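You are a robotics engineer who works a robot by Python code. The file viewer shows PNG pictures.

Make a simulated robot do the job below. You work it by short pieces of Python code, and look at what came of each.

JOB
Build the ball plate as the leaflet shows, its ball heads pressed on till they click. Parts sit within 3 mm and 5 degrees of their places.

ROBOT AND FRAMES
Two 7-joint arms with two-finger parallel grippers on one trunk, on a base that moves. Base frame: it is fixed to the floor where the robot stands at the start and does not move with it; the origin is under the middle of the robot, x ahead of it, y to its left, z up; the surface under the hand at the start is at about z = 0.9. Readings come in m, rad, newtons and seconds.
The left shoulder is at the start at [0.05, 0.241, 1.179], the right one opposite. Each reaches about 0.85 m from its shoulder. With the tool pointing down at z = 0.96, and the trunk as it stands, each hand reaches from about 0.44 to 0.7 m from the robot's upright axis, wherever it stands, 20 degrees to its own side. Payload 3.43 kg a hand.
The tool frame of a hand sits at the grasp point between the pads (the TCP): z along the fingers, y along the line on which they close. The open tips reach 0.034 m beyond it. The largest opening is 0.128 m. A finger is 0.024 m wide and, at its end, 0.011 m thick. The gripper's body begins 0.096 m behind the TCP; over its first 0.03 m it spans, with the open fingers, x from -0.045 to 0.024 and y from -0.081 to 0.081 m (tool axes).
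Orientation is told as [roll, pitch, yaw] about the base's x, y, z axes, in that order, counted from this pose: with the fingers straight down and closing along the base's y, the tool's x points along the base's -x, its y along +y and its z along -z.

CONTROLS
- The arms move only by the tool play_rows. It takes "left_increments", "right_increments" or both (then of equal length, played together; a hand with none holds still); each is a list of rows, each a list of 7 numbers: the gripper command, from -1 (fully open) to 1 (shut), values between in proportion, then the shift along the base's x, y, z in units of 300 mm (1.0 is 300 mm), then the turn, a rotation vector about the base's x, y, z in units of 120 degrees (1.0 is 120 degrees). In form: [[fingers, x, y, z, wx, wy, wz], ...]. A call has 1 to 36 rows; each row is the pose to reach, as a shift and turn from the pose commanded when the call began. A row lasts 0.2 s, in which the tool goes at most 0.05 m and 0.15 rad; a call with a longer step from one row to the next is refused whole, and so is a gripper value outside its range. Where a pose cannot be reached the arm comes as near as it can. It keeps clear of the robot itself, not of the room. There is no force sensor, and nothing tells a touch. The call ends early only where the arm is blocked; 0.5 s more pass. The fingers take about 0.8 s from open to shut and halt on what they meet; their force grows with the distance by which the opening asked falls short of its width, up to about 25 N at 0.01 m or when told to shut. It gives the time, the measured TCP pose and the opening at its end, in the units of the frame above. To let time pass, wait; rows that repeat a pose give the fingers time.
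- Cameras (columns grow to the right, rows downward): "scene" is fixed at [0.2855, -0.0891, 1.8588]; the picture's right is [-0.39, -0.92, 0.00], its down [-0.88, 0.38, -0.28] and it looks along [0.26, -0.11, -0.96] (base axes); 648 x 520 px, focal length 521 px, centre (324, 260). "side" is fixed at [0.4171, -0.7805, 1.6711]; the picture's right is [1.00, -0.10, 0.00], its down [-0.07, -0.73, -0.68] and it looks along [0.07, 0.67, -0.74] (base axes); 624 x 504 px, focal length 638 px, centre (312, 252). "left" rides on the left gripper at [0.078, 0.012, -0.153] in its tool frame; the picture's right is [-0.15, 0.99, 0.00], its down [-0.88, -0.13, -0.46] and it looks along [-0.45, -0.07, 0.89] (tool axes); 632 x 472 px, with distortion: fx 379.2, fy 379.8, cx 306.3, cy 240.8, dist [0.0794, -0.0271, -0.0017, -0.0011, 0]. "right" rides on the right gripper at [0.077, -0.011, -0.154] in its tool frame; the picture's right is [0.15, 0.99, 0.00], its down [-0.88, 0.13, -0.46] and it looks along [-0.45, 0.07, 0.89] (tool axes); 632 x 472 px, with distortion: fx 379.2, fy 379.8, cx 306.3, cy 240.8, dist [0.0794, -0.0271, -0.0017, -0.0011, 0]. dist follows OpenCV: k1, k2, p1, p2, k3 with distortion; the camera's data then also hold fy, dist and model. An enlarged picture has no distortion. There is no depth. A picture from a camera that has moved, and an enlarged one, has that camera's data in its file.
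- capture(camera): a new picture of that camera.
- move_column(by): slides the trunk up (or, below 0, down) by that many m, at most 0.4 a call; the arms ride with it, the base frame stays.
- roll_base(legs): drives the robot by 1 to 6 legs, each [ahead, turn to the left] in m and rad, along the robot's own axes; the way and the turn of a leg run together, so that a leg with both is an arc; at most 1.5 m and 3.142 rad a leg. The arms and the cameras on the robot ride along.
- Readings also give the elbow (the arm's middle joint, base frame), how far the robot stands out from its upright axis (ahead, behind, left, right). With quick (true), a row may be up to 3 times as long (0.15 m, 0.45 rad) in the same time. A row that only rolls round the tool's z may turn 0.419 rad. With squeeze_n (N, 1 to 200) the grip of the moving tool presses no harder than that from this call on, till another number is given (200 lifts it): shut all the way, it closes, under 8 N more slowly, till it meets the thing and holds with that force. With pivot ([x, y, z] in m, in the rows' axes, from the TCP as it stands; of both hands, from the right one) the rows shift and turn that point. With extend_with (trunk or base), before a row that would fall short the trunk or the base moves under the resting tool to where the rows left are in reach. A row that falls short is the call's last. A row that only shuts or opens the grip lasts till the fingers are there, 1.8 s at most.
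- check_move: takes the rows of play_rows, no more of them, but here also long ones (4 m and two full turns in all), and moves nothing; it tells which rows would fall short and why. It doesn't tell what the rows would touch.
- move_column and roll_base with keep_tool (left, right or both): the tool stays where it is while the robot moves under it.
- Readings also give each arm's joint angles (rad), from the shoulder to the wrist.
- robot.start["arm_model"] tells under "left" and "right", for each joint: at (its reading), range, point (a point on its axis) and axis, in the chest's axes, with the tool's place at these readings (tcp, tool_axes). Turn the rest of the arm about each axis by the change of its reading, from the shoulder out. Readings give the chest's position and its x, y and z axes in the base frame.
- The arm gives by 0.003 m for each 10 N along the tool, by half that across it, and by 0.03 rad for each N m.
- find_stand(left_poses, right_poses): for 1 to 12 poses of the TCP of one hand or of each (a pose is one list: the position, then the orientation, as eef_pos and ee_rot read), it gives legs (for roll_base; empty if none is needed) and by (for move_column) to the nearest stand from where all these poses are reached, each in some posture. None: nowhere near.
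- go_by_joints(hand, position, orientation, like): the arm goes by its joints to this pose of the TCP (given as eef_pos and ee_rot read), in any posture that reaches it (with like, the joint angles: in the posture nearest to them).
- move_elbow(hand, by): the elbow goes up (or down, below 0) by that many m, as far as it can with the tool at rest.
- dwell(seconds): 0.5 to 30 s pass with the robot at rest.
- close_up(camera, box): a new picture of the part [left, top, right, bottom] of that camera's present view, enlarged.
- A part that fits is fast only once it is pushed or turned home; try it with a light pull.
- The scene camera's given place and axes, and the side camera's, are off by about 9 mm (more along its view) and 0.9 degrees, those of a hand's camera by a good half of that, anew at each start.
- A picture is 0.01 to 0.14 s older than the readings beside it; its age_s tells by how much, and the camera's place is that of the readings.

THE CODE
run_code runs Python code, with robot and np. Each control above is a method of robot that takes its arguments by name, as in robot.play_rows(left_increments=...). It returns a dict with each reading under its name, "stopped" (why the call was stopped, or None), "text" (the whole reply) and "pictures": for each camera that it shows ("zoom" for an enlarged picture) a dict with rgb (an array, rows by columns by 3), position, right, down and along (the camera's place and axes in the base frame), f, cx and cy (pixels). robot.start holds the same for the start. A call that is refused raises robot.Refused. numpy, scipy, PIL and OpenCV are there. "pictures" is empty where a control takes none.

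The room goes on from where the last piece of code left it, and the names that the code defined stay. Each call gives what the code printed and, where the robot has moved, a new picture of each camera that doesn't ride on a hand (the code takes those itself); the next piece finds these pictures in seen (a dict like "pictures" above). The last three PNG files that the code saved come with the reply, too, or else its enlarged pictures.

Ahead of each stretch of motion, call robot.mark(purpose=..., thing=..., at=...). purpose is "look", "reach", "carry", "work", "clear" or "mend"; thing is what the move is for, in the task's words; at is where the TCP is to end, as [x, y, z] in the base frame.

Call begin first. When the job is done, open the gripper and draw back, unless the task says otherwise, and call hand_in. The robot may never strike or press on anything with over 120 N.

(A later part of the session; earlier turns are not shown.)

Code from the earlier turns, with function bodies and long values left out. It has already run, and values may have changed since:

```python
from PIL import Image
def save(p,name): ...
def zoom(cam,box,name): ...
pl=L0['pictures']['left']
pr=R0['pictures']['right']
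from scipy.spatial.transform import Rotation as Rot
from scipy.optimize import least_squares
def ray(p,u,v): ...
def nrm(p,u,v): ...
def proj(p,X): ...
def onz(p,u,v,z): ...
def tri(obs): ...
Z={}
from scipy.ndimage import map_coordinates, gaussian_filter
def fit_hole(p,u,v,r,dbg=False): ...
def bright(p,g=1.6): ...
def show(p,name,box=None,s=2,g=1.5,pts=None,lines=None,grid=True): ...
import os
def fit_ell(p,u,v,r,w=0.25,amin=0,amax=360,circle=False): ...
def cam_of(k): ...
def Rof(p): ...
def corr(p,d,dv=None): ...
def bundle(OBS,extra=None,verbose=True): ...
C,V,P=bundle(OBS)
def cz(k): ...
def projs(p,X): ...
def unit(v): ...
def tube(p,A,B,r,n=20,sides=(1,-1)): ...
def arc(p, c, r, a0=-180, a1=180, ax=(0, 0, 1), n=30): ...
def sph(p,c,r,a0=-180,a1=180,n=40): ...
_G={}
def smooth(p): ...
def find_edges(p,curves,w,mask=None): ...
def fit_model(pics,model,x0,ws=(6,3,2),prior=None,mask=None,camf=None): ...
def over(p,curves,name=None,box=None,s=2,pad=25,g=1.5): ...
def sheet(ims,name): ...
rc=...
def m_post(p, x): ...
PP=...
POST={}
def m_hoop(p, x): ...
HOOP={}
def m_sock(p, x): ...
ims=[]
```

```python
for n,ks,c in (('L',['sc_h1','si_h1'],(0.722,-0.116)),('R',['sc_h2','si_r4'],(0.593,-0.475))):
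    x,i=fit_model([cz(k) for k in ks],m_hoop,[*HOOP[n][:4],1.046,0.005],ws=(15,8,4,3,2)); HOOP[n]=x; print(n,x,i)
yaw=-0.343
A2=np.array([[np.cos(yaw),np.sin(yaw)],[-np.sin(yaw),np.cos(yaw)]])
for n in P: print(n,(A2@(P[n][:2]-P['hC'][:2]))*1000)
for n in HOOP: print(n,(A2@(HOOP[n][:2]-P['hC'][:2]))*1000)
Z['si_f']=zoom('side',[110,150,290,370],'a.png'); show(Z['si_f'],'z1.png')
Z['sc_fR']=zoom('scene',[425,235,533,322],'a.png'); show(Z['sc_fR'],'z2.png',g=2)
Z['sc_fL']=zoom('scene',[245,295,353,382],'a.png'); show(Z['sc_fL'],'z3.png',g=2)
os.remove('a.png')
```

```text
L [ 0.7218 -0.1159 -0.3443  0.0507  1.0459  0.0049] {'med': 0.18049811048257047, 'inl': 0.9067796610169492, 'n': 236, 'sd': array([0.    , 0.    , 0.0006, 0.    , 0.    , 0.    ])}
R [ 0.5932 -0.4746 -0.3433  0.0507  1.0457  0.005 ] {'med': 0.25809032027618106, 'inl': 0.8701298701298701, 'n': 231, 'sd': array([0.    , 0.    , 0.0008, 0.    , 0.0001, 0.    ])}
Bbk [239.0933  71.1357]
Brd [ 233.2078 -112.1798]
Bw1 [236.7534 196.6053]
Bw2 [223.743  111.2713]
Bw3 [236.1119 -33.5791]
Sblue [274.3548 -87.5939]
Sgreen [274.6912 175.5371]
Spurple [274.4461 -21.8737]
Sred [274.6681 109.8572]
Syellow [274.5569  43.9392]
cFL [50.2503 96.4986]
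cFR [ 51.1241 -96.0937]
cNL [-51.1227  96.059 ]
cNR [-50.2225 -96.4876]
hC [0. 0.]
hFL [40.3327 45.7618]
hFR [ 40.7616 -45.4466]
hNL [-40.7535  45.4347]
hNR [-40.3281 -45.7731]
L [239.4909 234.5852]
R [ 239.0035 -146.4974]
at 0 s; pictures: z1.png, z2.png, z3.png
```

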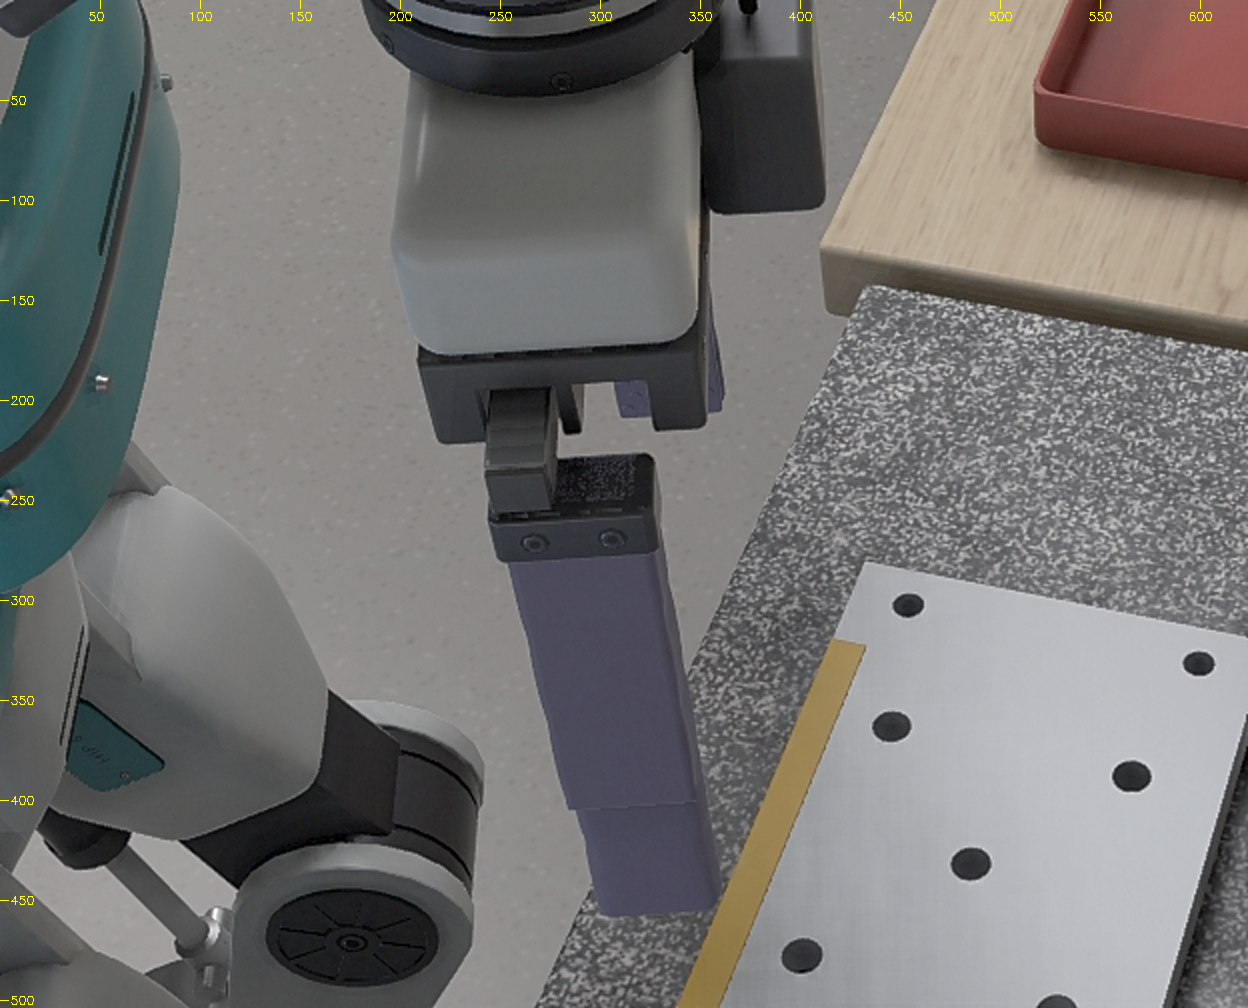

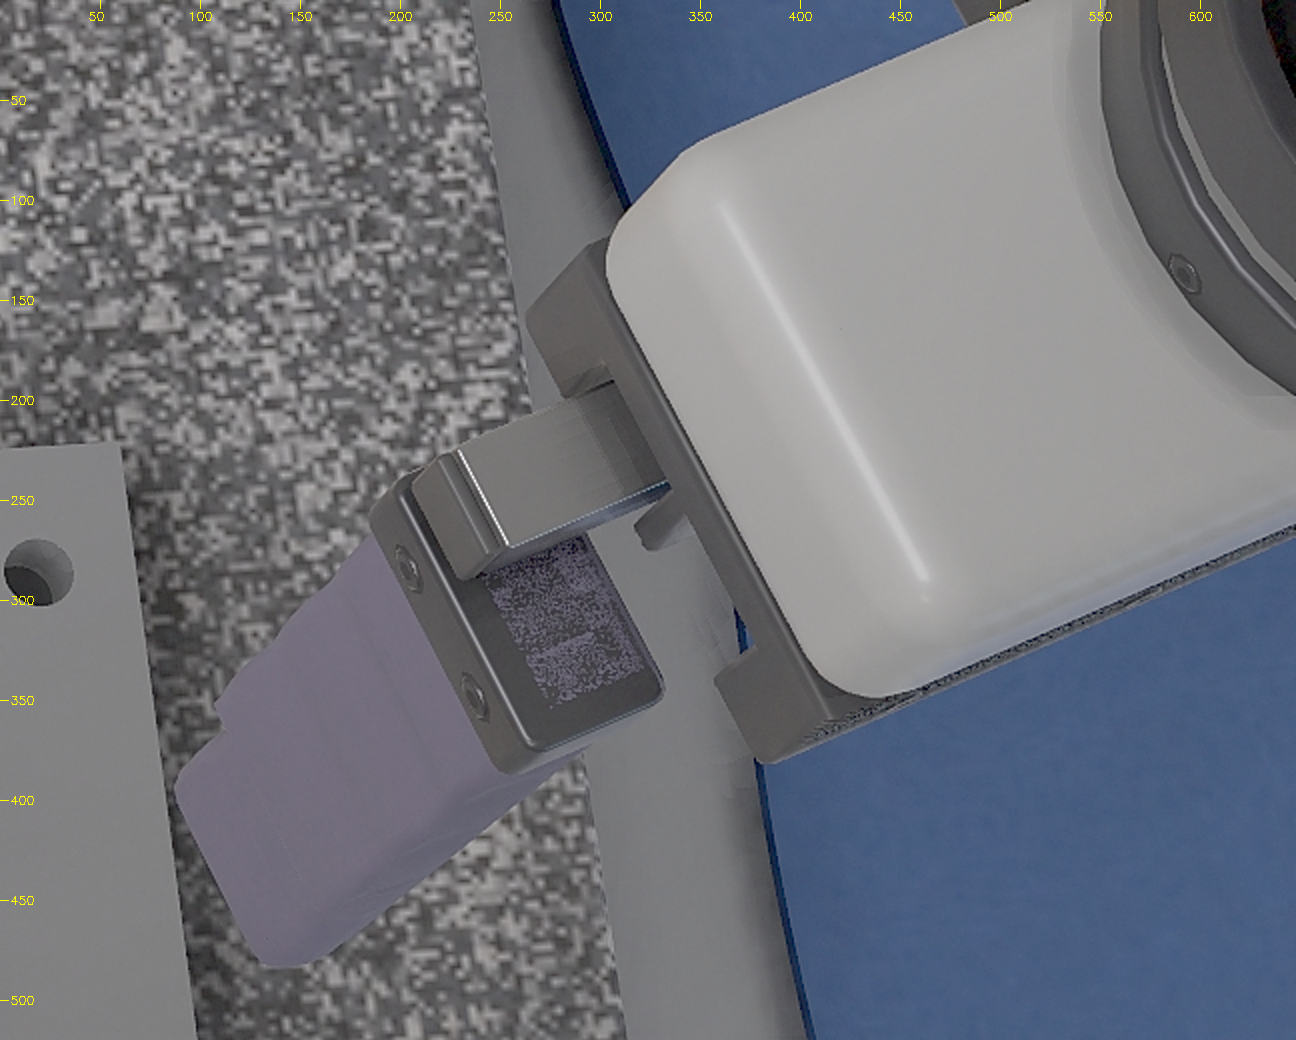

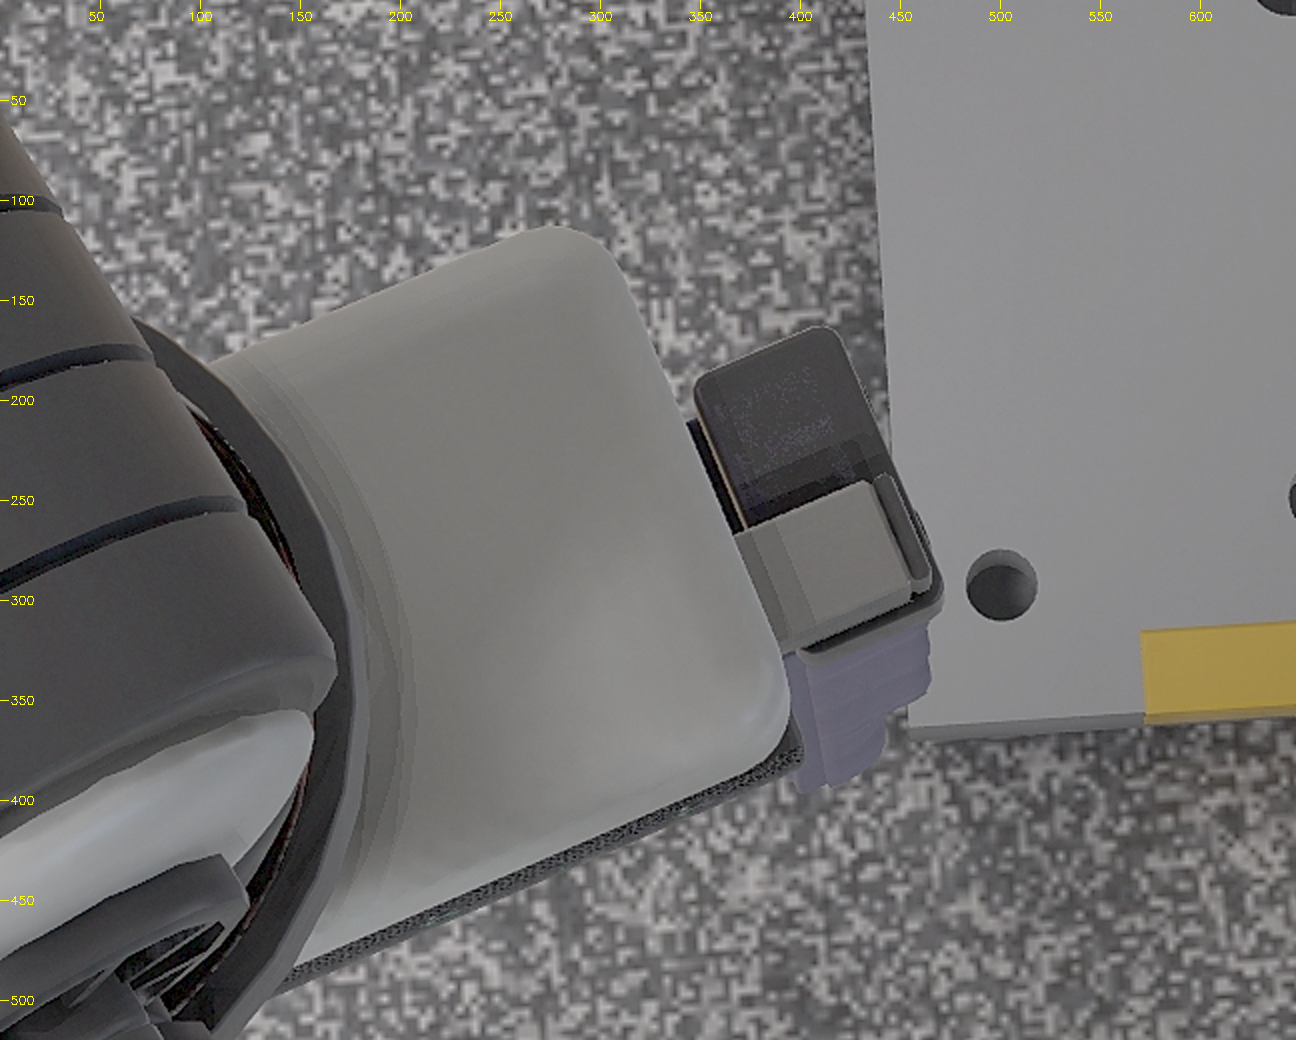

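```python
Y=-0.34
poses=[[*P['Sgreen'][:2],1.0,0,0,Y],[*P['Sblue'][:2],0.99,0,0,Y],[*P['Sred'][:2],0.955,0,0,Y],[*P['Sgreen'][:2],1.08,0,0,Y],
 [*HOOP['L'][:2],1.10,0,0,Y],[*HOOP['R'][:2],1.10,0,0,Y],[*P['hNL'][:2],0.95,0,0,Y],[*P['hNR'][:2],0.98,0,0,Y],[*P['hNR'][:2],1.10,0,0,Y],
 [*(P['cNR']+P['cFR'])[:2]/2,1.06,0,0,Y],[*(P['cNL']+P['cFL'])[:2]/2,1.06,0,0,Y],[*P['hC'][:2],1.05,0,0,Y]]
poses=[[float(a) for a in p] for p in poses]
print(robot.find_stand(right_poses=poses))
for i,p in enumerate(poses): print(i,np.round(p,3),robot.find_stand(right_poses=[p])['text'])
```

```text
{'stopped': None, 'text': 'legs: [[0.0, -0.785], [0.1061, 0.0], [0.0, 1.833]]\nby: -0.2', 'legs': [[0.0, -0.785], [0.1061, 0.0], [0.0, 1.833]], 'by': -0.2, 'pictures': {}}
0 [ 0.735 -0.183  1.     0.     0.    -0.34 ] legs: [[0.075, 0.0], [0.0, 0.524]]
by: 0.0
1 [ 0.646 -0.431  0.99   0.     0.    -0.34 ] legs: [[0.0, -0.785], [0.1061, 0.0], [0.0, 1.047]]
by: 0.0
2 [ 0.713 -0.245  0.955  0.     0.    -0.34 ] legs: [[0.075, 0.0], [0.0, 0.524]]
by: 0.0
3 [ 0.735 -0.183  1.08   0.     0.    -0.34 ] legs: [[0.075, 0.0], [0.0, 1.047]]
by: 0.0
4 [ 0.722 -0.116  1.1    0.     0.    -0.34 ] legs: [[0.0, 0.983], [0.2704, 0.0], [0.0, -0.459]]
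by: 0.0
5 [ 0.593 -0.475  1.1    0.     0.    -0.34 ] legs: [[0.0, -0.785], [0.1061, 0.0], [0.0, 1.047]]
by: 0.0
6 [ 0.394 -0.2    0.95   0.     0.    -0.34 ] legs: []
by: 0.0
7 [ 0.364 -0.286  0.98   0.     0.    -0.34 ] legs: []
by: 0.0
8 [ 0.364 -0.286  1.1    0.     0.    -0.34 ] legs: []
by: 0.0
9 [ 0.385 -0.347  1.06   0.     0.    -0.34 ] legs: []
by: 0.0
10 [ 0.449 -0.165  1.06   0.     0.    -0.34 ] legs: []
by: 0.0
11 [ 0.417 -0.256  1.05   0.     0.    -0.34 ] legs: []
by: 0.0
at 0 s; pictures: scene, side
```

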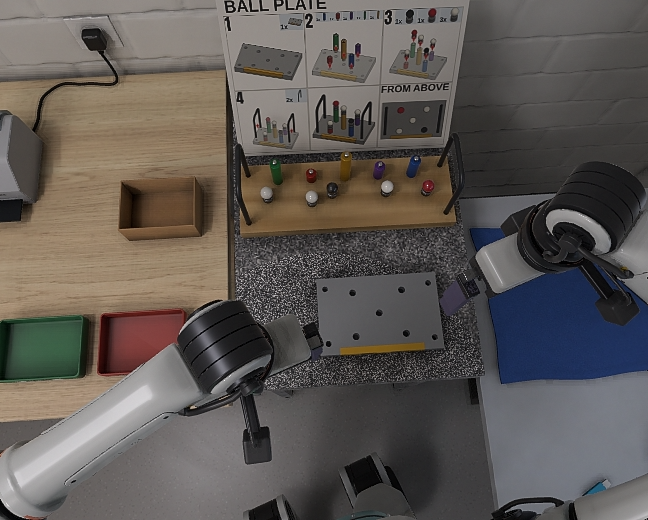

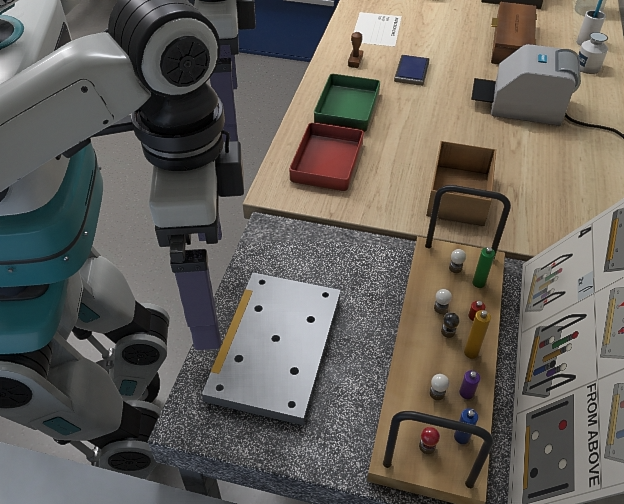

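```python
Z['sc_b']=zoom('scene',[200,340,520,520],'a.png'); show(Z['sc_b'],'z1.png',g=2)
Z['si_b']=zoom('side',[0,230,300,504],'a.png'); show(Z['si_b'],'z2.png',g=2)
a=show(pl,None,[0,0,420,200],s=1.6,g=2); b=show(pr,None,[250,0,632,220],s=1.6,g=2); sheet([a,b],'z3.png')
os.remove('a.png')
```

```text
at 0 s; pictures: z1.png, z2.png, z3.png
```

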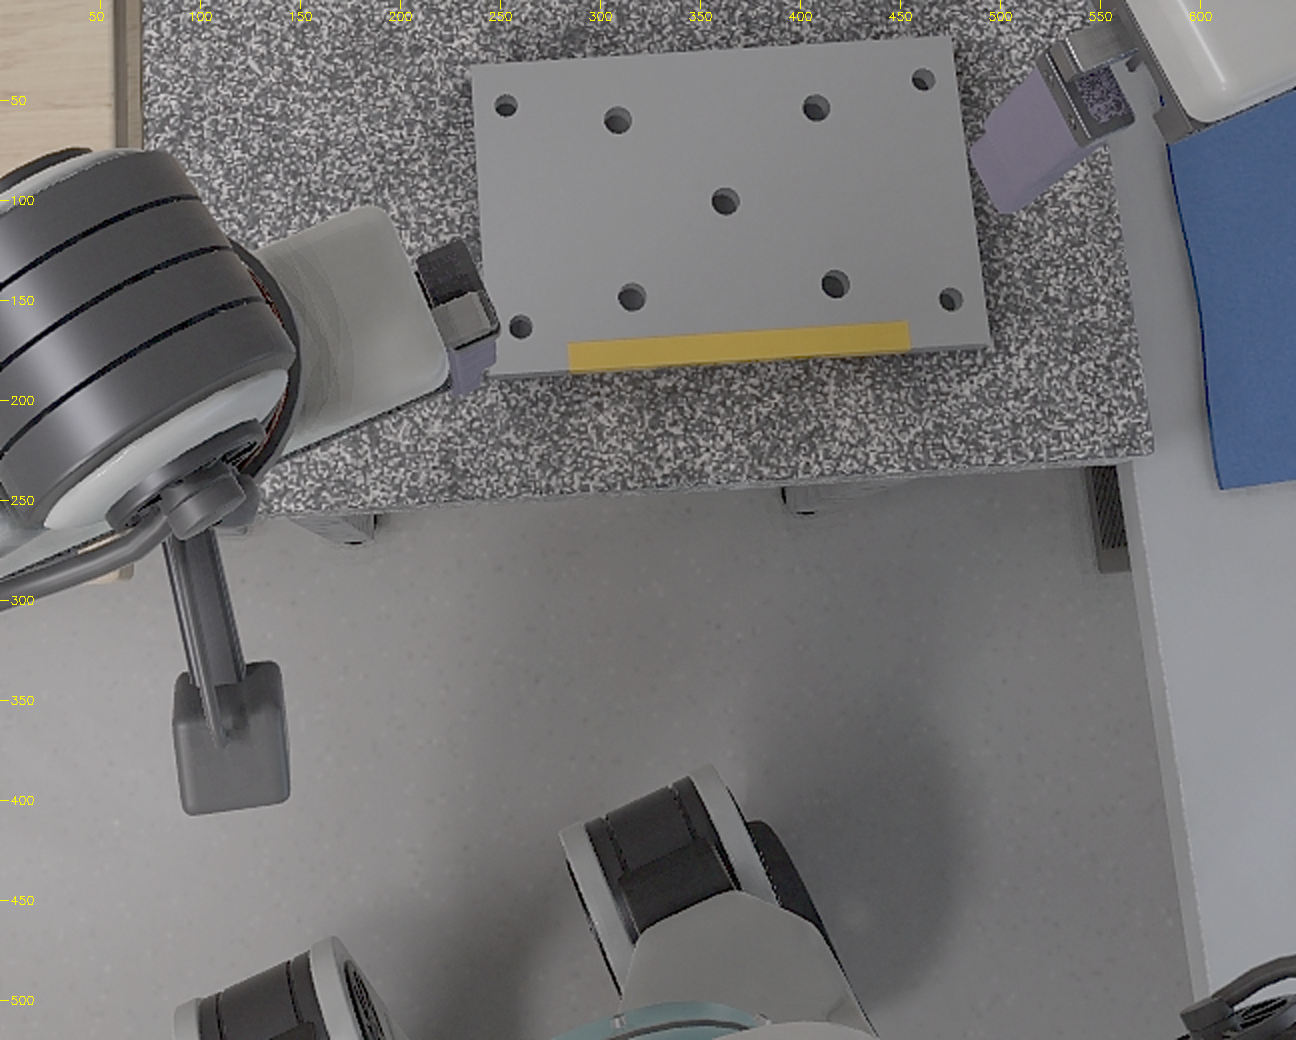

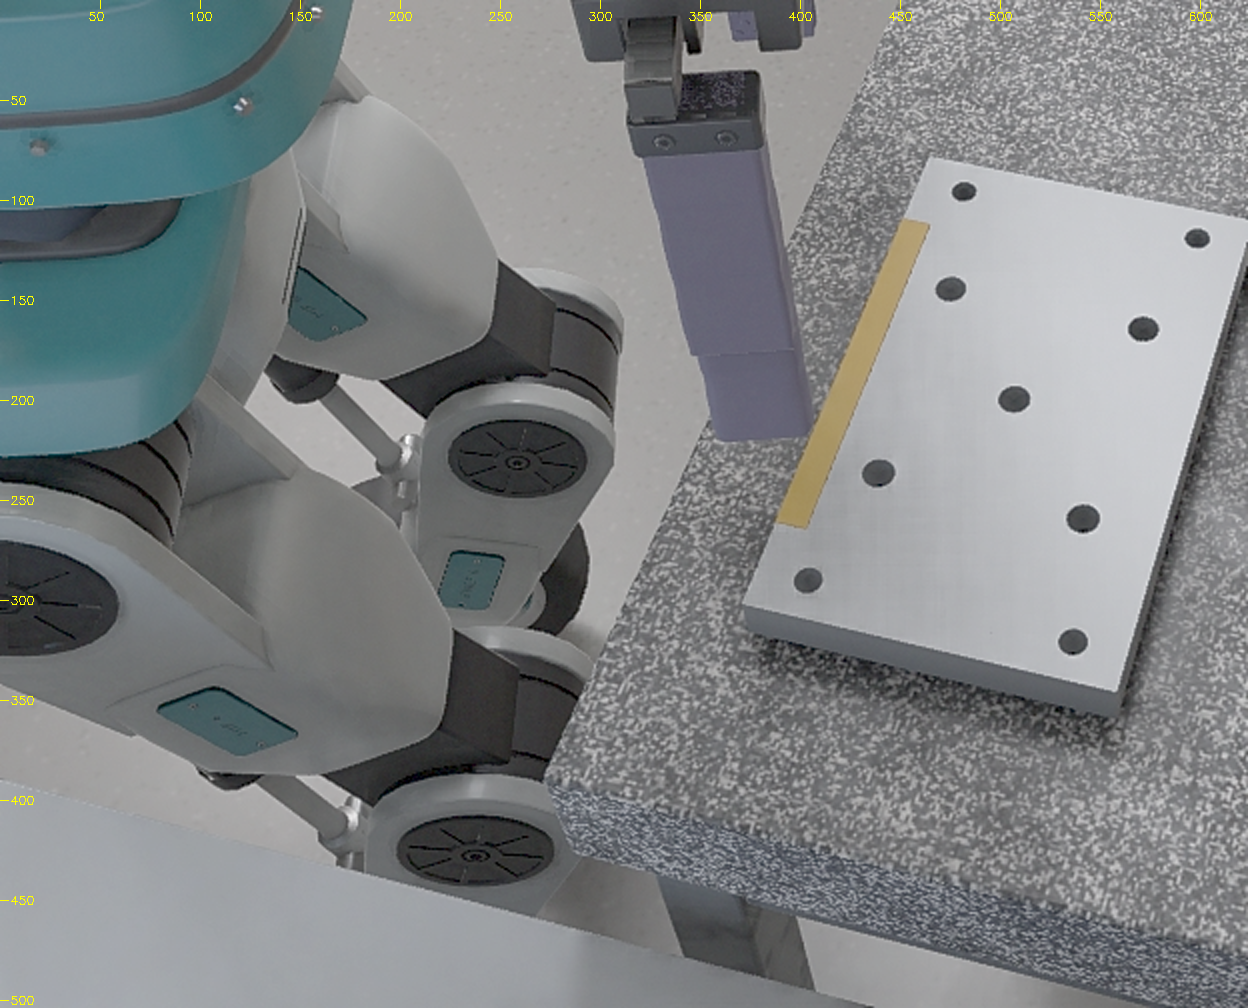

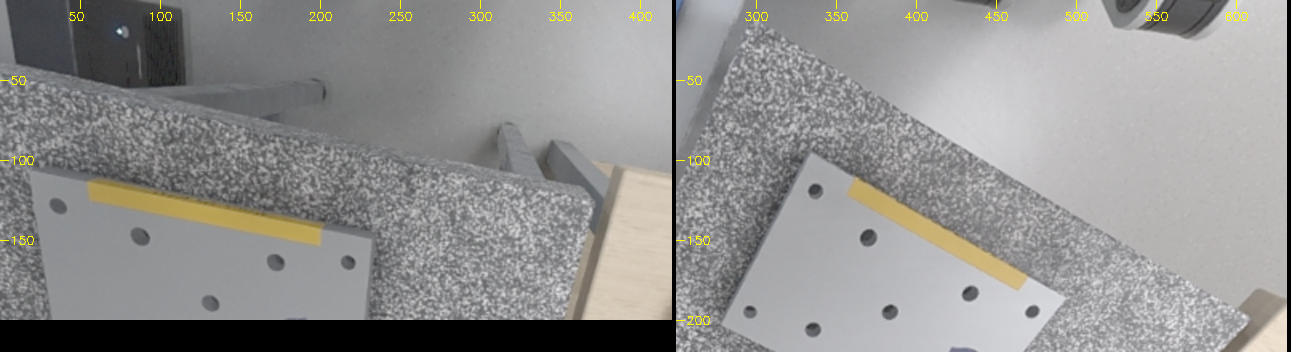

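```python
q=cz('sc_b')
for nm,uv,z in (('leg L',(178,270),0),('leg R',(402,255),0),('pc',(550,285),0.4),('knee R',(354,383),0.4),('knee R',(354,383),0.5),('knee L',(166,468),0.45),('grey edge',(597,480),0.75),('grey edge',(597,480),0.85),('grey edge2',(566,235),0.85),('wood corner',(66,288),0.9)):
    X=onz(q,*uv,z); print(nm,X,np.hypot(*X[:2]))
for uv in ((307,225),(290,420)):
    for z in (0.35,0.45): print(onz(cz('si_b'),*uv,z))
AM=robot.start['arm_model']
def fk(side,qj,chest_p,chest_R,all=False):
    m=AM[side]; R=np.eye(3); t=np.zeros(3); pts=[]
    for i in range(7):
        a=unit(m['axis'][i]); p=np.array(m['point'][i]); pts.append(R@p+t)
        Ri=Rot.from_rotvec(a*(qj[i]-m['at'][i])).as_matrix(); t=t+R@(p-Ri@p); R=R@Ri
    tcp=chest_p+chest_R@(R@np.array(m['tcp'])+t); TR=chest_R@R@np.array(m['tool_axes']).T
    if all: return tcp,TR,[chest_p+chest_R@p for p in pts]
    return tcp,TR
R0m=np.diag([-1.,1,-1])
def Rtool(rpy): return Rot.from_euler('xyz',rpy).as_matrix()@R0m
def Rz(a): return Rot.from_rotvec([0,0,a]).as_matrix()
def ik(side,pos,R,cp,cR,q0,w=0.02):
    rg=np.array(AM[side]['range'])
    def f(q):
        t,TR=fk(side,q,cp,cR); return np.r_[(t-pos)*100,Rot.from_matrix(TR@R.T).as_rotvec()*30,(q-q0)*w]
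    s=least_squares(f,np.clip(q0,rg[:,0]+.01,rg[:,1]-.01),bounds=(rg[:,0],rg[:,1])); return s.x,np.linalg.norm(s.fun[:3])/100,np.linalg.norm(s.fun[3:6])/30
q0=np.array(AM['right']['at'])
for th in (0.45,0.6,0.75):
    print('th',th)
    for p in poses:
        cp=np.array([0,0,1.1786]); qq,e,er=ik('right',np.array(p[:3]),Rtool(p[3:]),cp,Rz(th),q0)
        print(np.round(p[:3],2),np.round(qq,2),round(e,4),round(er,3),'elbow',np.round(fk('right',qq,cp,Rz(th),True)[2][3],2))
```

```text
leg L [ 0.403  -0.0042  0.    ] 0.4030129714690619
leg R [ 0.2764 -0.3655  0.    ] 0.45821766957369814
pc [ 0.1664 -0.4706  0.4   ] 0.49910906759710466
knee R [ 0.157  -0.1799  0.4   ] 0.23880351692873125
knee R [ 0.1658 -0.1738  0.5   ] 0.24024387577044887
knee L [0.1625 0.0755 0.45  ] 0.17921416086690356
grey edge [ 0.0173 -0.3365  0.75  ] 0.3369170749339204
grey edge [ 0.0416 -0.3143  0.85  ] 0.3169978239170364
grey edge2 [ 0.2372 -0.3878  0.85  ] 0.45455473673216906
wood corner [0.37  0.049 0.9  ] 0.37318087716724907
[0.1467 0.1184 0.35  ]
[0.1673 0.05   0.45  ]
[ 0.1442 -0.1554  0.35  ]
[ 0.165  -0.2032  0.45  ]
th 0.45
[ 0.74 -0.18  1.  ] [-1.15  2.51  0.56  0.68 -0.77  1.42 -2.54] 0.0 0.0 elbow [ 0.44 -0.25  1.27]
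[ 0.65 -0.43  0.99] [-0.62  1.91  0.31  1.02 -1.16  1.44 -2.77] 0.0 0.0 elbow [ 0.35 -0.42  1.26]
[ 0.71 -0.25  0.96] [-1.09  2.32  0.53  0.91 -0.88  1.28 -2.54] 0.0 0.0 elbow [ 0.43 -0.31  1.26]
[ 0.74 -0.18  1.08] [-1.11  2.57  0.66  0.5  -0.83  1.63 -2.59] 0.0 0.0 elbow [ 0.44 -0.23  1.28]
[ 0.72 -0.12  1.1 ] [-1.15  2.57  1.11  0.61 -1.19  1.72 -2.37] 0.0031 0.008 elbow [ 0.44 -0.23  1.28]
[ 0.59 -0.47  1.1 ] [-0.06  1.85  0.16  1.06 -1.37  1.79 -2.81] 0.0 0.0 elbow [ 0.3  -0.45  1.27]
[ 0.39 -0.2   0.95] [-0.45  1.4   0.55  2.45 -1.6   1.75 -1.56] 0.0 0.0 elbow [ 0.28 -0.47  1.13]
[ 0.36 -0.29  0.98] [-0.87  1.07  1.25  2.48 -1.53  2.01 -1.88] 0.0 0.0 elbow [ 0.18 -0.49  1.09]
[ 0.36 -0.29  1.1 ] [ 0.69  2.52 -0.53  2.32 -0.81  1.38 -2.26] 0.0 0.0 elbow [ 0.1  -0.43  1.38]
[ 0.39 -0.35  1.06] [ 0.63  2.54 -0.8   2.23 -0.91  1.22 -2.48] 0.0 0.0 elbow [ 0.11 -0.42  1.39]
[ 0.45 -0.17  1.06] [-0.12  2.04  0.31  2.16 -1.08  1.45 -1.69] 0.0 0.0 elbow [ 0.3  -0.43  1.32]
[ 0.42 -0.26  1.05] [ 0.41  2.33 -0.43  2.27 -0.96  1.22 -2.09] 0.0 0.0 elbow [ 0.19 -0.43  1.38]
th 0.6
[ 0.74 -0.18  1.  ] [-0.93  2.23  0.47  0.95 -0.92  1.37 -2.44] 0.0 0.0 elbow [ 0.45 -0.27  1.28]
[ 0.65 -0.43  0.99] [-0.41  1.45  0.77  1.12 -1.84  1.84 -2.76] 0.0 0.0 elbow [ 0.36 -0.42  1.15]
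[ 0.71 -0.25  0.96] [-0.84  2.05  0.37  1.1  -1.03  1.29 -2.47] 0.0 0.0 elbow [ 0.43 -0.32  1.27]
[ 0.74 -0.18  1.08] [-0.84  2.29  0.49  0.83 -0.91  1.56 -2.48] 0.0 0.0 elbow [ 0.45 -0.26  1.31]
[ 0.72 -0.12  1.1 ] [-0.83  2.4   0.52  0.88 -0.87  1.57 -2.35] 0.0 0.0 elbow [ 0.44 -0.23  1.32]
[ 0.59 -0.47  1.1 ] [ 0.41  2.09 -0.67  1.12 -1.06  1.6  -2.92] 0.0 0.0 elbow [ 0.3  -0.42  1.32]
[ 0.39 -0.2   0.95] [-1.15  1.17  1.28  2.51 -1.58  1.76 -1.63] 0.0047 0.012 elbow [ 0.27 -0.46  1.13]
[ 0.36 -0.29  0.98] [-1.11  0.8   1.54  2.51 -1.5   2.01 -2.  ] 0.0026 0.007 elbow [ 0.16 -0.47  1.09]
[ 0.36 -0.29  1.1 ] [ 1.04  2.57 -0.74  2.36 -0.91  1.59 -2.22] 0.0 0.0 elbow [ 0.11 -0.44  1.32]
[ 0.39 -0.35  1.06] [ 1.09  2.57 -1.02  2.26 -1.1   1.52 -2.41] 0.0 0.0 elbow [ 0.1  -0.44  1.3 ]
[ 0.45 -0.17  1.06] [ 0.34  2.29 -0.28  2.26 -0.94  1.27 -1.84] 0.0 0.0 elbow [ 0.27 -0.39  1.37]
[ 0.42 -0.26  1.05] [ 0.59  2.57 -0.74  2.33 -0.89  1.15 -2.24] 0.0 0.0 elbow [ 0.17 -0.39  1.4 ]
th 0.75
[ 0.74 -0.18  1.  ] [-0.6   1.96  0.3   1.12 -1.13  1.43 -2.37] 0.0 0.0 elbow [ 0.46 -0.29  1.27]
[ 0.65 -0.43  0.99] [ 0.33  2.09 -1.07  1.16 -0.8   1.23 -2.97] 0.0 0.0 elbow [ 0.36 -0.37  1.31]
[ 0.71 -0.25  0.96] [-0.32  1.64  0.26  1.22 -1.48  1.54 -2.38] 0.0 0.0 elbow [ 0.43 -0.35  1.2 ]
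[ 0.74 -0.18  1.08] [-0.51  2.04  0.33  1.01 -1.1   1.6  -2.41] 0.0 0.0 elbow [ 0.45 -0.28  1.3 ]
[ 0.72 -0.12  1.1 ] [-0.56  2.16  0.38  1.07 -1.02  1.59 -2.27] 0.0 0.0 elbow [ 0.45 -0.25  1.32]
[ 0.59 -0.47  1.1 ] [ 0.67  2.22 -1.03  1.12 -1.02  1.58 -3.  ] 0.0 0.0 elbow [ 0.3  -0.4   1.32]
[ 0.39 -0.2   0.95] [-1.15  0.87  1.38  2.51 -1.58  1.88 -1.78] 0.0153 0.04 elbow [ 0.25 -0.44  1.1 ]
[ 0.36 -0.29  0.98] [ 1.91  2.57 -1.45  2.51 -1.48  2.01 -2.1 ] 0.0109 0.024 elbow [ 0.15 -0.44  1.1 ]
[ 0.36 -0.29  1.1 ] [ 1.49  2.57 -0.87  2.36 -1.02  1.96 -2.12] 0.0 0.0 elbow [ 0.14 -0.45  1.21]
[ 0.39 -0.35  1.06] [ 1.65  2.57 -1.12  2.24 -1.3   2.01 -2.34] 0.0072 0.01 elbow [ 0.14 -0.45  1.17]
[ 0.45 -0.17  1.06] [ 0.54  2.56 -0.63  2.34 -0.84  1.16 -2.02] 0.0 0.0 elbow [ 0.24 -0.35  1.4 ]
[ 0.42 -0.26  1.05] [ 1.07  2.57 -0.99  2.37 -1.08  1.47 -2.15] 0.0 0.0 elbow [ 0.17 -0.42  1.31]
at 0 s; pictures: none, as the robot has not moved
```

```python
import time
rg=np.array(AM['right']['range']); m=AM['right']
AX=unit(np.array(m['axis'])); PT=np.array(m['point']); AT=np.array(m['at']); TC=np.array(m['tcp']); TA=np.array(m['tool_axes']).T
def rod(a,t):
    K=np.array([[0,-a[2],a[1]],[a[2],0,-a[0]],[-a[1],a[0],0]]); return np.eye(3)+np.sin(t)*K+(1-np.cos(t))*K@K
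def fkj(q):
    R=np.eye(3);t=np.zeros(3);ps=[];ax=[]
    for i in range(7):
        ps.append(R@PT[i]+t); ax.append(R@AX[i]); Ri=rod(AX[i],q[i]-AT[i]); t=t+R@(PT[i]-Ri@PT[i]); R=R@Ri
    p=R@TC+t; ps=np.array(ps);ax=np.array(ax)
    return p,R@TA,np.vstack([np.cross(ax,p-ps).T,ax.T]),ps
def ikm(pos,R,q,n=60):
    q=q.copy()
    for it in range(n):
        p,TR,J,ps=fkj(q); e=np.r_[pos-p,Rot.from_matrix(R@TR.T).as_rotvec()]
        Jp=J.T@np.linalg.inv(J@J.T+1e-5*np.eye(6)); dq=Jp@e
        g=np.exp(-(q-rg[:,0])/0.12)-np.exp(-(rg[:,1]-q)/0.12); g=g/(np.abs(g).max()+1e-9)*(0.08 if it<n-25 else (0.02 if it<n-5 else 0))
        dq=dq+(np.eye(7)-Jp@J)@g; q=q+dq*min(1,0.3/np.abs(dq).max())
    p,TR,J,ps=fkj(q); return q,np.linalg.norm(pos-p),np.minimum(q-rg[:,0],rg[:,1]-q),ps[3]
KP=[(*P['Sgreen'][:2],0.97),(*P['Sgreen'][:2],1.04),(*P['Sblue'][:2],1.03),(*HOOP['L'][:2],1.09),(*HOOP['R'][:2],1.09),(*P['hNL'][:2],0.95),(*P['hNR'][:2],0.96),(*P['hNR'][:2],1.05),(*(P['cNR']+P['cFR'])[:2]/2,1.05)]
t0=time.time(); res=[]
for th in (0.2,0.35,0.5,0.65):
  for d in (0,0.04,0.08,0.12):
    for h in (0.04,-0.04,-0.12):
        sh=Rz(th)@[0.05,-0.241,0]+[d,0,0]
        if not 0.13<sh[0]<0.235: continue
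        cp=np.array([d,0,1.1786+h]); ms=[]
        for kp in KP:
            qq,e,mg,el=ikm(Rz(-th)@(np.array(kp)-cp),Rz(-th)@Rtool([0,0,Y]),q0)
            ms.append(-1 if e>0.001 else mg.min())
        res.append((min(ms),th,d,h,np.round(ms,2)))
for r in sorted(res,key=lambda r:-r[0]): print(r)
print(time.time()-t0)
```

```text
(np.float64(-0.05803062629578992), 0.35, 0.04, 0.04, array([-0.05,  0.03,  0.33, -0.05,  0.28,  0.  , -0.06, -0.03, -0.06]))
(np.float64(-0.09388655645506905), 0.5, 0, 0.04, array([-0.02,  0.08,  0.2 ,  0.07, -0.  ,  0.04,  0.  , -0.08, -0.09]))
(np.float64(-0.18344964528397645), 0.35, 0.08, 0.04, array([ 0.07,  0.15,  0.42,  0.06, -0.03, -0.14, -0.18, -0.14, -0.1 ]))
(np.float64(-0.1934763830741426), 0.2, 0.08, 0.04, array([-0.11, -0.09,  0.36, -0.19,  0.33, -0.02, -0.1 , -0.07, -0.01]))
(np.float64(-0.19553335529294102), 0.5, 0.04, 0.04, array([ 0.15,  0.24,  0.19,  0.2 , -0.13, -0.1 , -0.12, -0.15, -0.2 ]))
(np.float64(-0.22941098902006773), 0.2, 0.12, 0.04, array([-0.01,  0.02,  0.46, -0.08,  0.37, -0.15, -0.23, -0.19, -0.06]))
(np.float64(-0.2822603014248122), 0.2, 0.08, -0.04, array([-0.09, -0.12,  0.35, -0.28,  0.26, -0.01, -0.08, -0.03, -0.24]))
(np.float64(-0.3294671053325233), 0.2, 0.12, -0.04, array([ 0.03,  0.01,  0.42, -0.14,  0.3 , -0.14, -0.2 , -0.12, -0.33]))
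(np.float64(-0.3617007562389438), 0.2, 0.12, -0.12, array([ 0.01, -0.07,  0.32, -0.27,  0.2 , -0.02, -0.12,  0.18, -0.36]))
(np.float64(-0.3718799417381313), 0.35, 0.04, -0.04, array([ 0.03,  0.01,  0.29, -0.14,  0.21,  0.01, -0.04, -0.25, -0.37]))
(np.float64(-0.3983530526132113), 0.2, 0.04, 0.04, array([-0.27, -0.27,  0.21, -0.4 ,  0.26,  0.12,  0.03,  0.06,  0.05]))
(np.float64(-0.46808465846161296), 0.35, 0.08, -0.04, array([ 0.15,  0.14,  0.36,  0.01,  0.25, -0.12, -0.16, -0.32, -0.47]))
(np.float64(-0.4933923633263597), 0.5, 0, -0.04, array([ 0.09,  0.11,  0.21, -0.01,  0.13,  0.05, -0.03, -0.42, -0.49]))
(np.float64(-0.5658339321804164), 0.35, 0.08, -0.12, array([ 0.14,  0.06,  0.28, -0.13,  0.15, -0.01, -0.3 , -0.29, -0.57]))
(np.float64(-0.6323905723057779), 0.5, 0.04, -0.04, array([ 0.25,  0.26, -0.02,  0.14, -0.28, -0.09, -0.09, -0.5 , -0.63]))
(np.float64(-0.7445227023021923), 0.5, 0.04, -0.12, array([ 0.25,  0.16,  0.21, -0.01,  0.09, -0.09, -0.48, -0.53, -0.74]))
(np.float64(-0.8682076745502814), 0.65, 0.04, -0.12, array([ 0.44,  0.31, -0.33,  0.19, -0.48, -0.33, -0.71, -0.65, -0.87]))
(np.float64(-0.9173763448544707), 0.65, 0, -0.12, array([ 0.35,  0.24,  0.11,  0.08, -0.03, -0.29, -0.67, -0.71, -0.92]))
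(np.float64(-0.9319730506724002), 0.65, 0.04, -0.04, array([ 0.52,  0.45, -0.22,  0.34, -0.47, -0.16, -0.77, -0.71, -0.93]))
(-1, 0.2, 0.04, -0.04, array([-0.28, -1.  ,  0.23, -1.  ,  0.2 ,  0.13,  0.05,  0.18, -0.13]))
(-1, 0.2, 0.04, -0.12, array([-1.  , -1.  ,  0.15, -1.  ,  0.07,  0.22,  0.16,  0.33,  0.31]))
(-1, 0.2, 0.08, -0.12, array([-0.13, -0.26,  0.27, -1.  ,  0.16,  0.1 , -0.03,  0.27,  0.27]))
(-1, 0.35, 0.04, -0.12, array([-0.  , -0.15,  0.21, -1.  ,  0.09,  0.11, -0.24,  0.25, -0.5 ]))
(-1, 0.5, 0, -0.12, array([ 0.1 , -1.  ,  0.11, -1.  ,  0.  ,  0.15, -0.39, -0.51, -0.69]))
(np.float64(-1.1647601132527097), 0.65, 0, -0.04, array([ 0.35,  0.36, -0.09,  0.25, -0.34, -0.03, -1.16, -0.68, -0.98]))
(np.float64(-1.2218008445554762), 0.65, 0.04, 0.04, array([ 0.4 ,  0.52,  0.02,  0.42, -0.25, -0.18, -0.14, -0.74, -1.22]))
(np.float64(-1.334161741919564), 0.65, 0, 0.04, array([ 0.21,  0.33,  0.11,  0.32, -0.18, -0.04, -0.03, -0.34, -1.33]))
15.636786937713623
at 0 s; pictures: none, as the robot has not moved
```

```python
def swivel_all(pos,R,n=72):
    # analytic-ish: sweep null space from both shoulder families, give all solutions
    out=[]
    for qs in (q0,np.array([q0[0]+np.pi,np.pi-q0[1],q0[2]-np.pi,*q0[3:]])):
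        q=qs.copy()
        def conv(q):
            for it in range(25):
                p,TR,J,ps=fkj(q); e=np.r_[pos-p,Rot.from_matrix(R@TR.T).as_rotvec()]
                if np.abs(e).max()<1e-4: return q,J,ps,True
                dq=J.T@np.linalg.solve(J@J.T+1e-6*np.eye(6),e); q=q+dq*min(1,0.3/np.abs(dq).max())
            return q,J,ps,False
        q,J,ps,ok=conv(q)
        if not ok: q,J,ps,ok=conv(q)
        if not ok: continue
        for sg in (1,-1):
            qq=q.copy(); JJ=J; last=None
            for k in range(n//2):
                nv=np.linalg.svd(JJ)[2][-1]
                if last is None: nv=nv*sg
                elif nv@last<0: nv=-nv
                last=nv; qq,JJ,pp,ok=conv(qq+0.15*nv)
                if not ok: break
                for v in (qq,np.array([qq[0]+np.pi,np.pi-qq[1],qq[2]-np.pi,*qq[3:]])):
                    mid=rg.mean(1); w=(v-mid+np.pi)%(2*np.pi)-np.pi+mid
                    out.append((np.minimum(w-rg[:,0],rg[:,1]-w).min(),w,pp[3]))
        break
    return out
def report(th,d,h,KP,Yw=Y,dy=0):
    cp=np.array([d,dy,1.1786+h]); print('== th',th,'d',d,'h',h)
    for kp in KP:
        o=swivel_all(Rz(-th)@(np.array(kp[:3])-cp),Rz(-th)@Rtool([0,0,Yw if len(kp)==3 else kp[3]]))
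        s=str(np.round(kp,2))
        for fam in (0,1):
            oo=[a for a in o if (a[1][1]>np.pi/2)==fam]
            if oo:
                b=max(oo,key=lambda a:a[0]); s+=' | %5.2f %s el %s'%(b[0],np.round(b[1],2),np.round(cp+Rz(th)@b[2],2))
        print(s)
report(0.5,0,0.0,KP); report(0.5,0,-0.1,KP); report(0.65,0,-0.15,KP)
```

```text
== th 0.5 d 0 h 0.0
[ 0.74 -0.18  0.97] |  0.51 [ 1.82  0.86 -2.02  0.81 -1.28  1.5  -2.4 ] el [ 0.45 -0.28  1.22] |  0.07 [-1.08  2.49  0.27  0.81 -0.57  1.27 -2.58] el [ 0.45 -0.24  1.28]
[ 0.74 -0.18  1.04] |  0.40 [ 1.97  0.8  -2.13  0.73 -1.2   1.61 -2.44] el [ 0.45 -0.27  1.26] |  0.11 [-1.02  2.46  0.47  0.73 -0.75  1.47 -2.54] el [ 0.44 -0.25  1.29]
[ 0.65 -0.43  1.03] |  0.47 [1.91 0.44 1.65 1.03 1.19 1.54 2.53] el [ 0.46 -0.2   1.27] |  0.27 [-0.71  1.72  0.83  1.03 -1.53  1.73 -2.74] el [ 0.35 -0.43  1.22]
[ 0.72 -0.12  1.09] |  0.33 [ 2.07  0.65 -2.24  0.71 -1.06  1.65 -2.35] el [ 0.45 -0.23  1.29] |  0.07 [-1.07  2.49  0.9   0.71 -1.06  1.65 -2.35] el [ 0.45 -0.23  1.29]
[ 0.59 -0.47  1.09] |  0.53 [2.23 0.48 1.69 1.1  0.85 1.48 2.47] el [ 0.42 -0.23  1.34] |  0.19 [ 0.29  1.82 -0.16  1.1  -1.42  1.8  -2.81] el [ 0.3  -0.45  1.25]
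[ 0.39 -0.2   0.95] |  0.03 [-1.04  1.37  1.12  2.48 -1.58  1.7  -1.57] el [ 0.28 -0.47  1.15] |  0.03 [ 0.79  1.82 -0.84  2.48 -1.49  1.41 -1.58] el [ 0.27 -0.47  1.23]
[ 0.36 -0.29  0.96] |  0.00 [-1.05  0.96  1.33  2.51 -1.59  1.92 -1.94] el [ 0.16 -0.49  1.09] |  0.00 [ 0.97  2.26 -1.14  2.51 -1.39  1.24 -2.  ] el [ 0.15 -0.48  1.29]
[ 0.36 -0.29  1.05] |  0.09 [ 1.62 -0.21  1.12  2.43  1.18  1.82  1.7 ] el [0.41 0.   1.2 ] |  0.09 [ 1.63  2.06 -1.13  2.43 -1.2   1.91 -1.88] el [ 0.18 -0.5   1.18]
[ 0.39 -0.35  1.05] | -0.09 [3.06 0.07 2.01 2.26 0.06 0.78 2.8 ] el [ 0.21 -0.21  1.48] |  0.25 [ 1.27  2.27 -1.02  2.26 -1.22  1.69 -2.24] el [ 0.12 -0.49  1.24]
== th 0.5 d 0 h -0.1
[ 0.74 -0.18  0.97] |  0.34 [ 2.01  0.77 -2.13  0.67 -1.19  1.67 -2.47] el [ 0.45 -0.26  1.17] |  0.11 [-1.04  2.43  0.68  0.67 -0.93  1.59 -2.52] el [ 0.44 -0.25  1.19]
[ 0.74 -0.18  1.04] |  0.19 [ 2.06  0.58 -2.34  0.32 -0.99  1.81 -2.65] el [ 0.45 -0.21  1.19] |  0.03 [-1.12  2.53  1.13  0.32 -1.29  1.86 -2.63] el [ 0.45 -0.21  1.19]
[ 0.65 -0.43  1.03] |  0.33 [2.18 0.49 1.67 0.82 0.92 1.66 2.67] el [ 0.43 -0.23  1.23] |  0.16 [-0.44  1.97  0.48  0.82 -1.3   1.82 -2.84] el [ 0.36 -0.4   1.19]
[ 0.72 -0.12  1.09]
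[ 0.59 -0.47  1.09] |  0.33 [2.46 0.53 1.71 0.82 0.61 1.68 2.64] el [ 0.39 -0.26  1.28] |  0.06 [-0.09  2.01  0.21  0.82 -1.31  1.94 -2.94] el [ 0.32 -0.42  1.21]
[ 0.39 -0.2   0.95] |  0.07 [-1.    1.48  1.49  2.4  -1.23  1.93 -1.5 ] el [ 0.3  -0.46  1.07] |  0.11 [ 1.17  1.71 -0.73  2.4  -1.2   1.82 -1.54] el [ 0.29 -0.47  1.1 ]
[ 0.36 -0.29  0.96] |  0.10 [ 1.75 -0.25  1.17  2.41  1.12  1.73  1.75] el [0.39 0.01 1.14] |  0.10 [ 1.56  2.07 -1.04  2.41 -1.16  1.9  -1.89] el [ 0.18 -0.5   1.09]
[ 0.36 -0.29  1.05] |  0.16 [ 1.91 -0.24  0.98  2.22  0.88  1.85  1.8 ] el [ 0.38 -0.    1.19] |  0.22 [ 0.93  2.35 -0.44  2.22 -0.83  1.75 -2.1 ] el [ 0.13 -0.46  1.22]
[ 0.39 -0.35  1.05] |  0.28 [ 2.04 -0.07  1.11  2.07  0.92  1.73  1.82] el [ 0.4  -0.05  1.23] |  0.17 [ 1.03  2.32 -0.61  2.07 -0.98  1.83 -2.29] el [ 0.13 -0.47  1.2 ]
== th 0.65 d 0 h -0.15
[ 0.74 -0.18  0.97] |  0.23 [ 2.31  0.97 -2.34  0.8  -1.2   1.75 -2.44] el [ 0.45 -0.27  1.14] |  0.32 [-0.76  2.23  0.58  0.8  -1.04  1.69 -2.47] el [ 0.45 -0.26  1.16]
[ 0.74 -0.18  1.04] |  0.11 [ 2.31  0.78 -2.43  0.46 -1.1   1.89 -2.61] el [ 0.46 -0.22  1.17] |  0.15 [-0.78  2.42  0.38  0.46 -0.81  1.84 -2.65] el [ 0.45 -0.21  1.18]
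[ 0.65 -0.43  1.03] |  0.29 [2.44 0.65 1.58 0.73 0.7  1.71 2.69] el [ 0.43 -0.23  1.21] |  0.11 [-0.44  2.45 -1.16  0.73  0.16  1.62  2.89] el [ 0.4  -0.27  1.23]
[ 0.72 -0.12  1.09]
[ 0.59 -0.47  1.09] |  0.20 [2.74 0.69 1.62 0.61 0.38 1.81 2.69] el [ 0.39 -0.28  1.24] |  0.14 [-0.22  2.42 -1.18  0.61 -0.05  1.78  2.84] el [ 0.36 -0.3   1.24]
[ 0.39 -0.2   0.95] |  0.07 [ 1.66 -0.28  0.93  2.38  1.    1.94  1.9 ] el [0.38 0.08 1.07] |  0.13 [ 1.22  2.02 -0.62  2.38 -0.99  1.87 -1.62] el [ 0.27 -0.45  1.09]
[ 0.36 -0.29  0.96] |  0.17 [ 2.36 -0.23  1.28  2.34  0.7   1.34  2.  ] el [0.32 0.01 1.25] |  0.10 [ 1.37  2.4  -0.78  2.34 -0.98  1.91 -2.05] el [ 0.15 -0.46  1.09]
[ 0.36 -0.29  1.05] |  0.24 [ 2.17 -0.12  0.92  2.11  0.68  1.77  1.84] el [0.37 0.01 1.21] |  0.04 [ 1.09  2.49 -0.46  2.11 -0.77  1.97 -2.14] el [ 0.14 -0.44  1.16]
[ 0.39 -0.35  1.05] |  0.40 [ 2.37 -0.    1.08  1.95  0.66  1.61  1.95] el [ 0.36 -0.05  1.26] |  0.02 [ 1.1   2.52 -0.61  1.95 -0.92  1.99 -2.39] el [ 0.13 -0.44  1.15]
at 0 s; pictures: none, as the robot has not moved
```

```python
st0=robot.start
p0=np.array(st0['right_eef_pos']); Rr0=Rtool(st0['right_ee_rot'])
def rows_from(p0,R0,wps):
    return [[float(g),*[float(a) for a in (np.array(p)-p0)/0.3],*[float(a) for a in Rot.from_matrix(R@R0.T).as_rotvec()/np.radians(120)]] for g,p,R in wps]
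def emu(th,h,seq,b=(0,0)):
    w=[(-1,Rz(-th)@(np.array(s[:3])-[b[0],b[1],h]),Rz(-th)@Rtool([0,s[4] if len(s)>4 else 0,s[3] if len(s)>3 else Y])) for s in seq]
    return robot.check_move(right_increments=rows_from(p0,Rr0,w))
xy=lambda n:P[n][:2]
def trip(a,za,b,zb,up=0.07): return [(*a,za+up),(*a,za),(*a,za+up),(*b,zb+up),(*b,zb),(*b,zb+up)]
seq1=trip(xy('Sblue'),0.975,xy('hNR'),0.968)+trip(xy('Sred'),0.956,xy('hNL'),0.947)+trip(xy('Sgreen'),0.975,xy('hFL'),0.968)
seq2=trip(HOOP['L'][:2],1.055,(xy('cNL')+xy('cFL'))/2,1.04,0.035)+trip(HOOP['R'][:2],1.055,(xy('cNR')+xy('cFR'))/2,1.04,0.035)
t0=time.time()
r=emu(0.5,0,seq1); print(r); print(time.time()-t0)
r=emu(0.5,0,seq2); print(r)
```

```text
{'stopped': None, 'text': 'every row is in reach', 'every row is in reach': '', 'pictures': {}}
0.5209360122680664
{'stopped': None, 'text': 'every row is in reach', 'every row is in reach': '', 'pictures': {}}
at 0 s; pictures: scene, side
```

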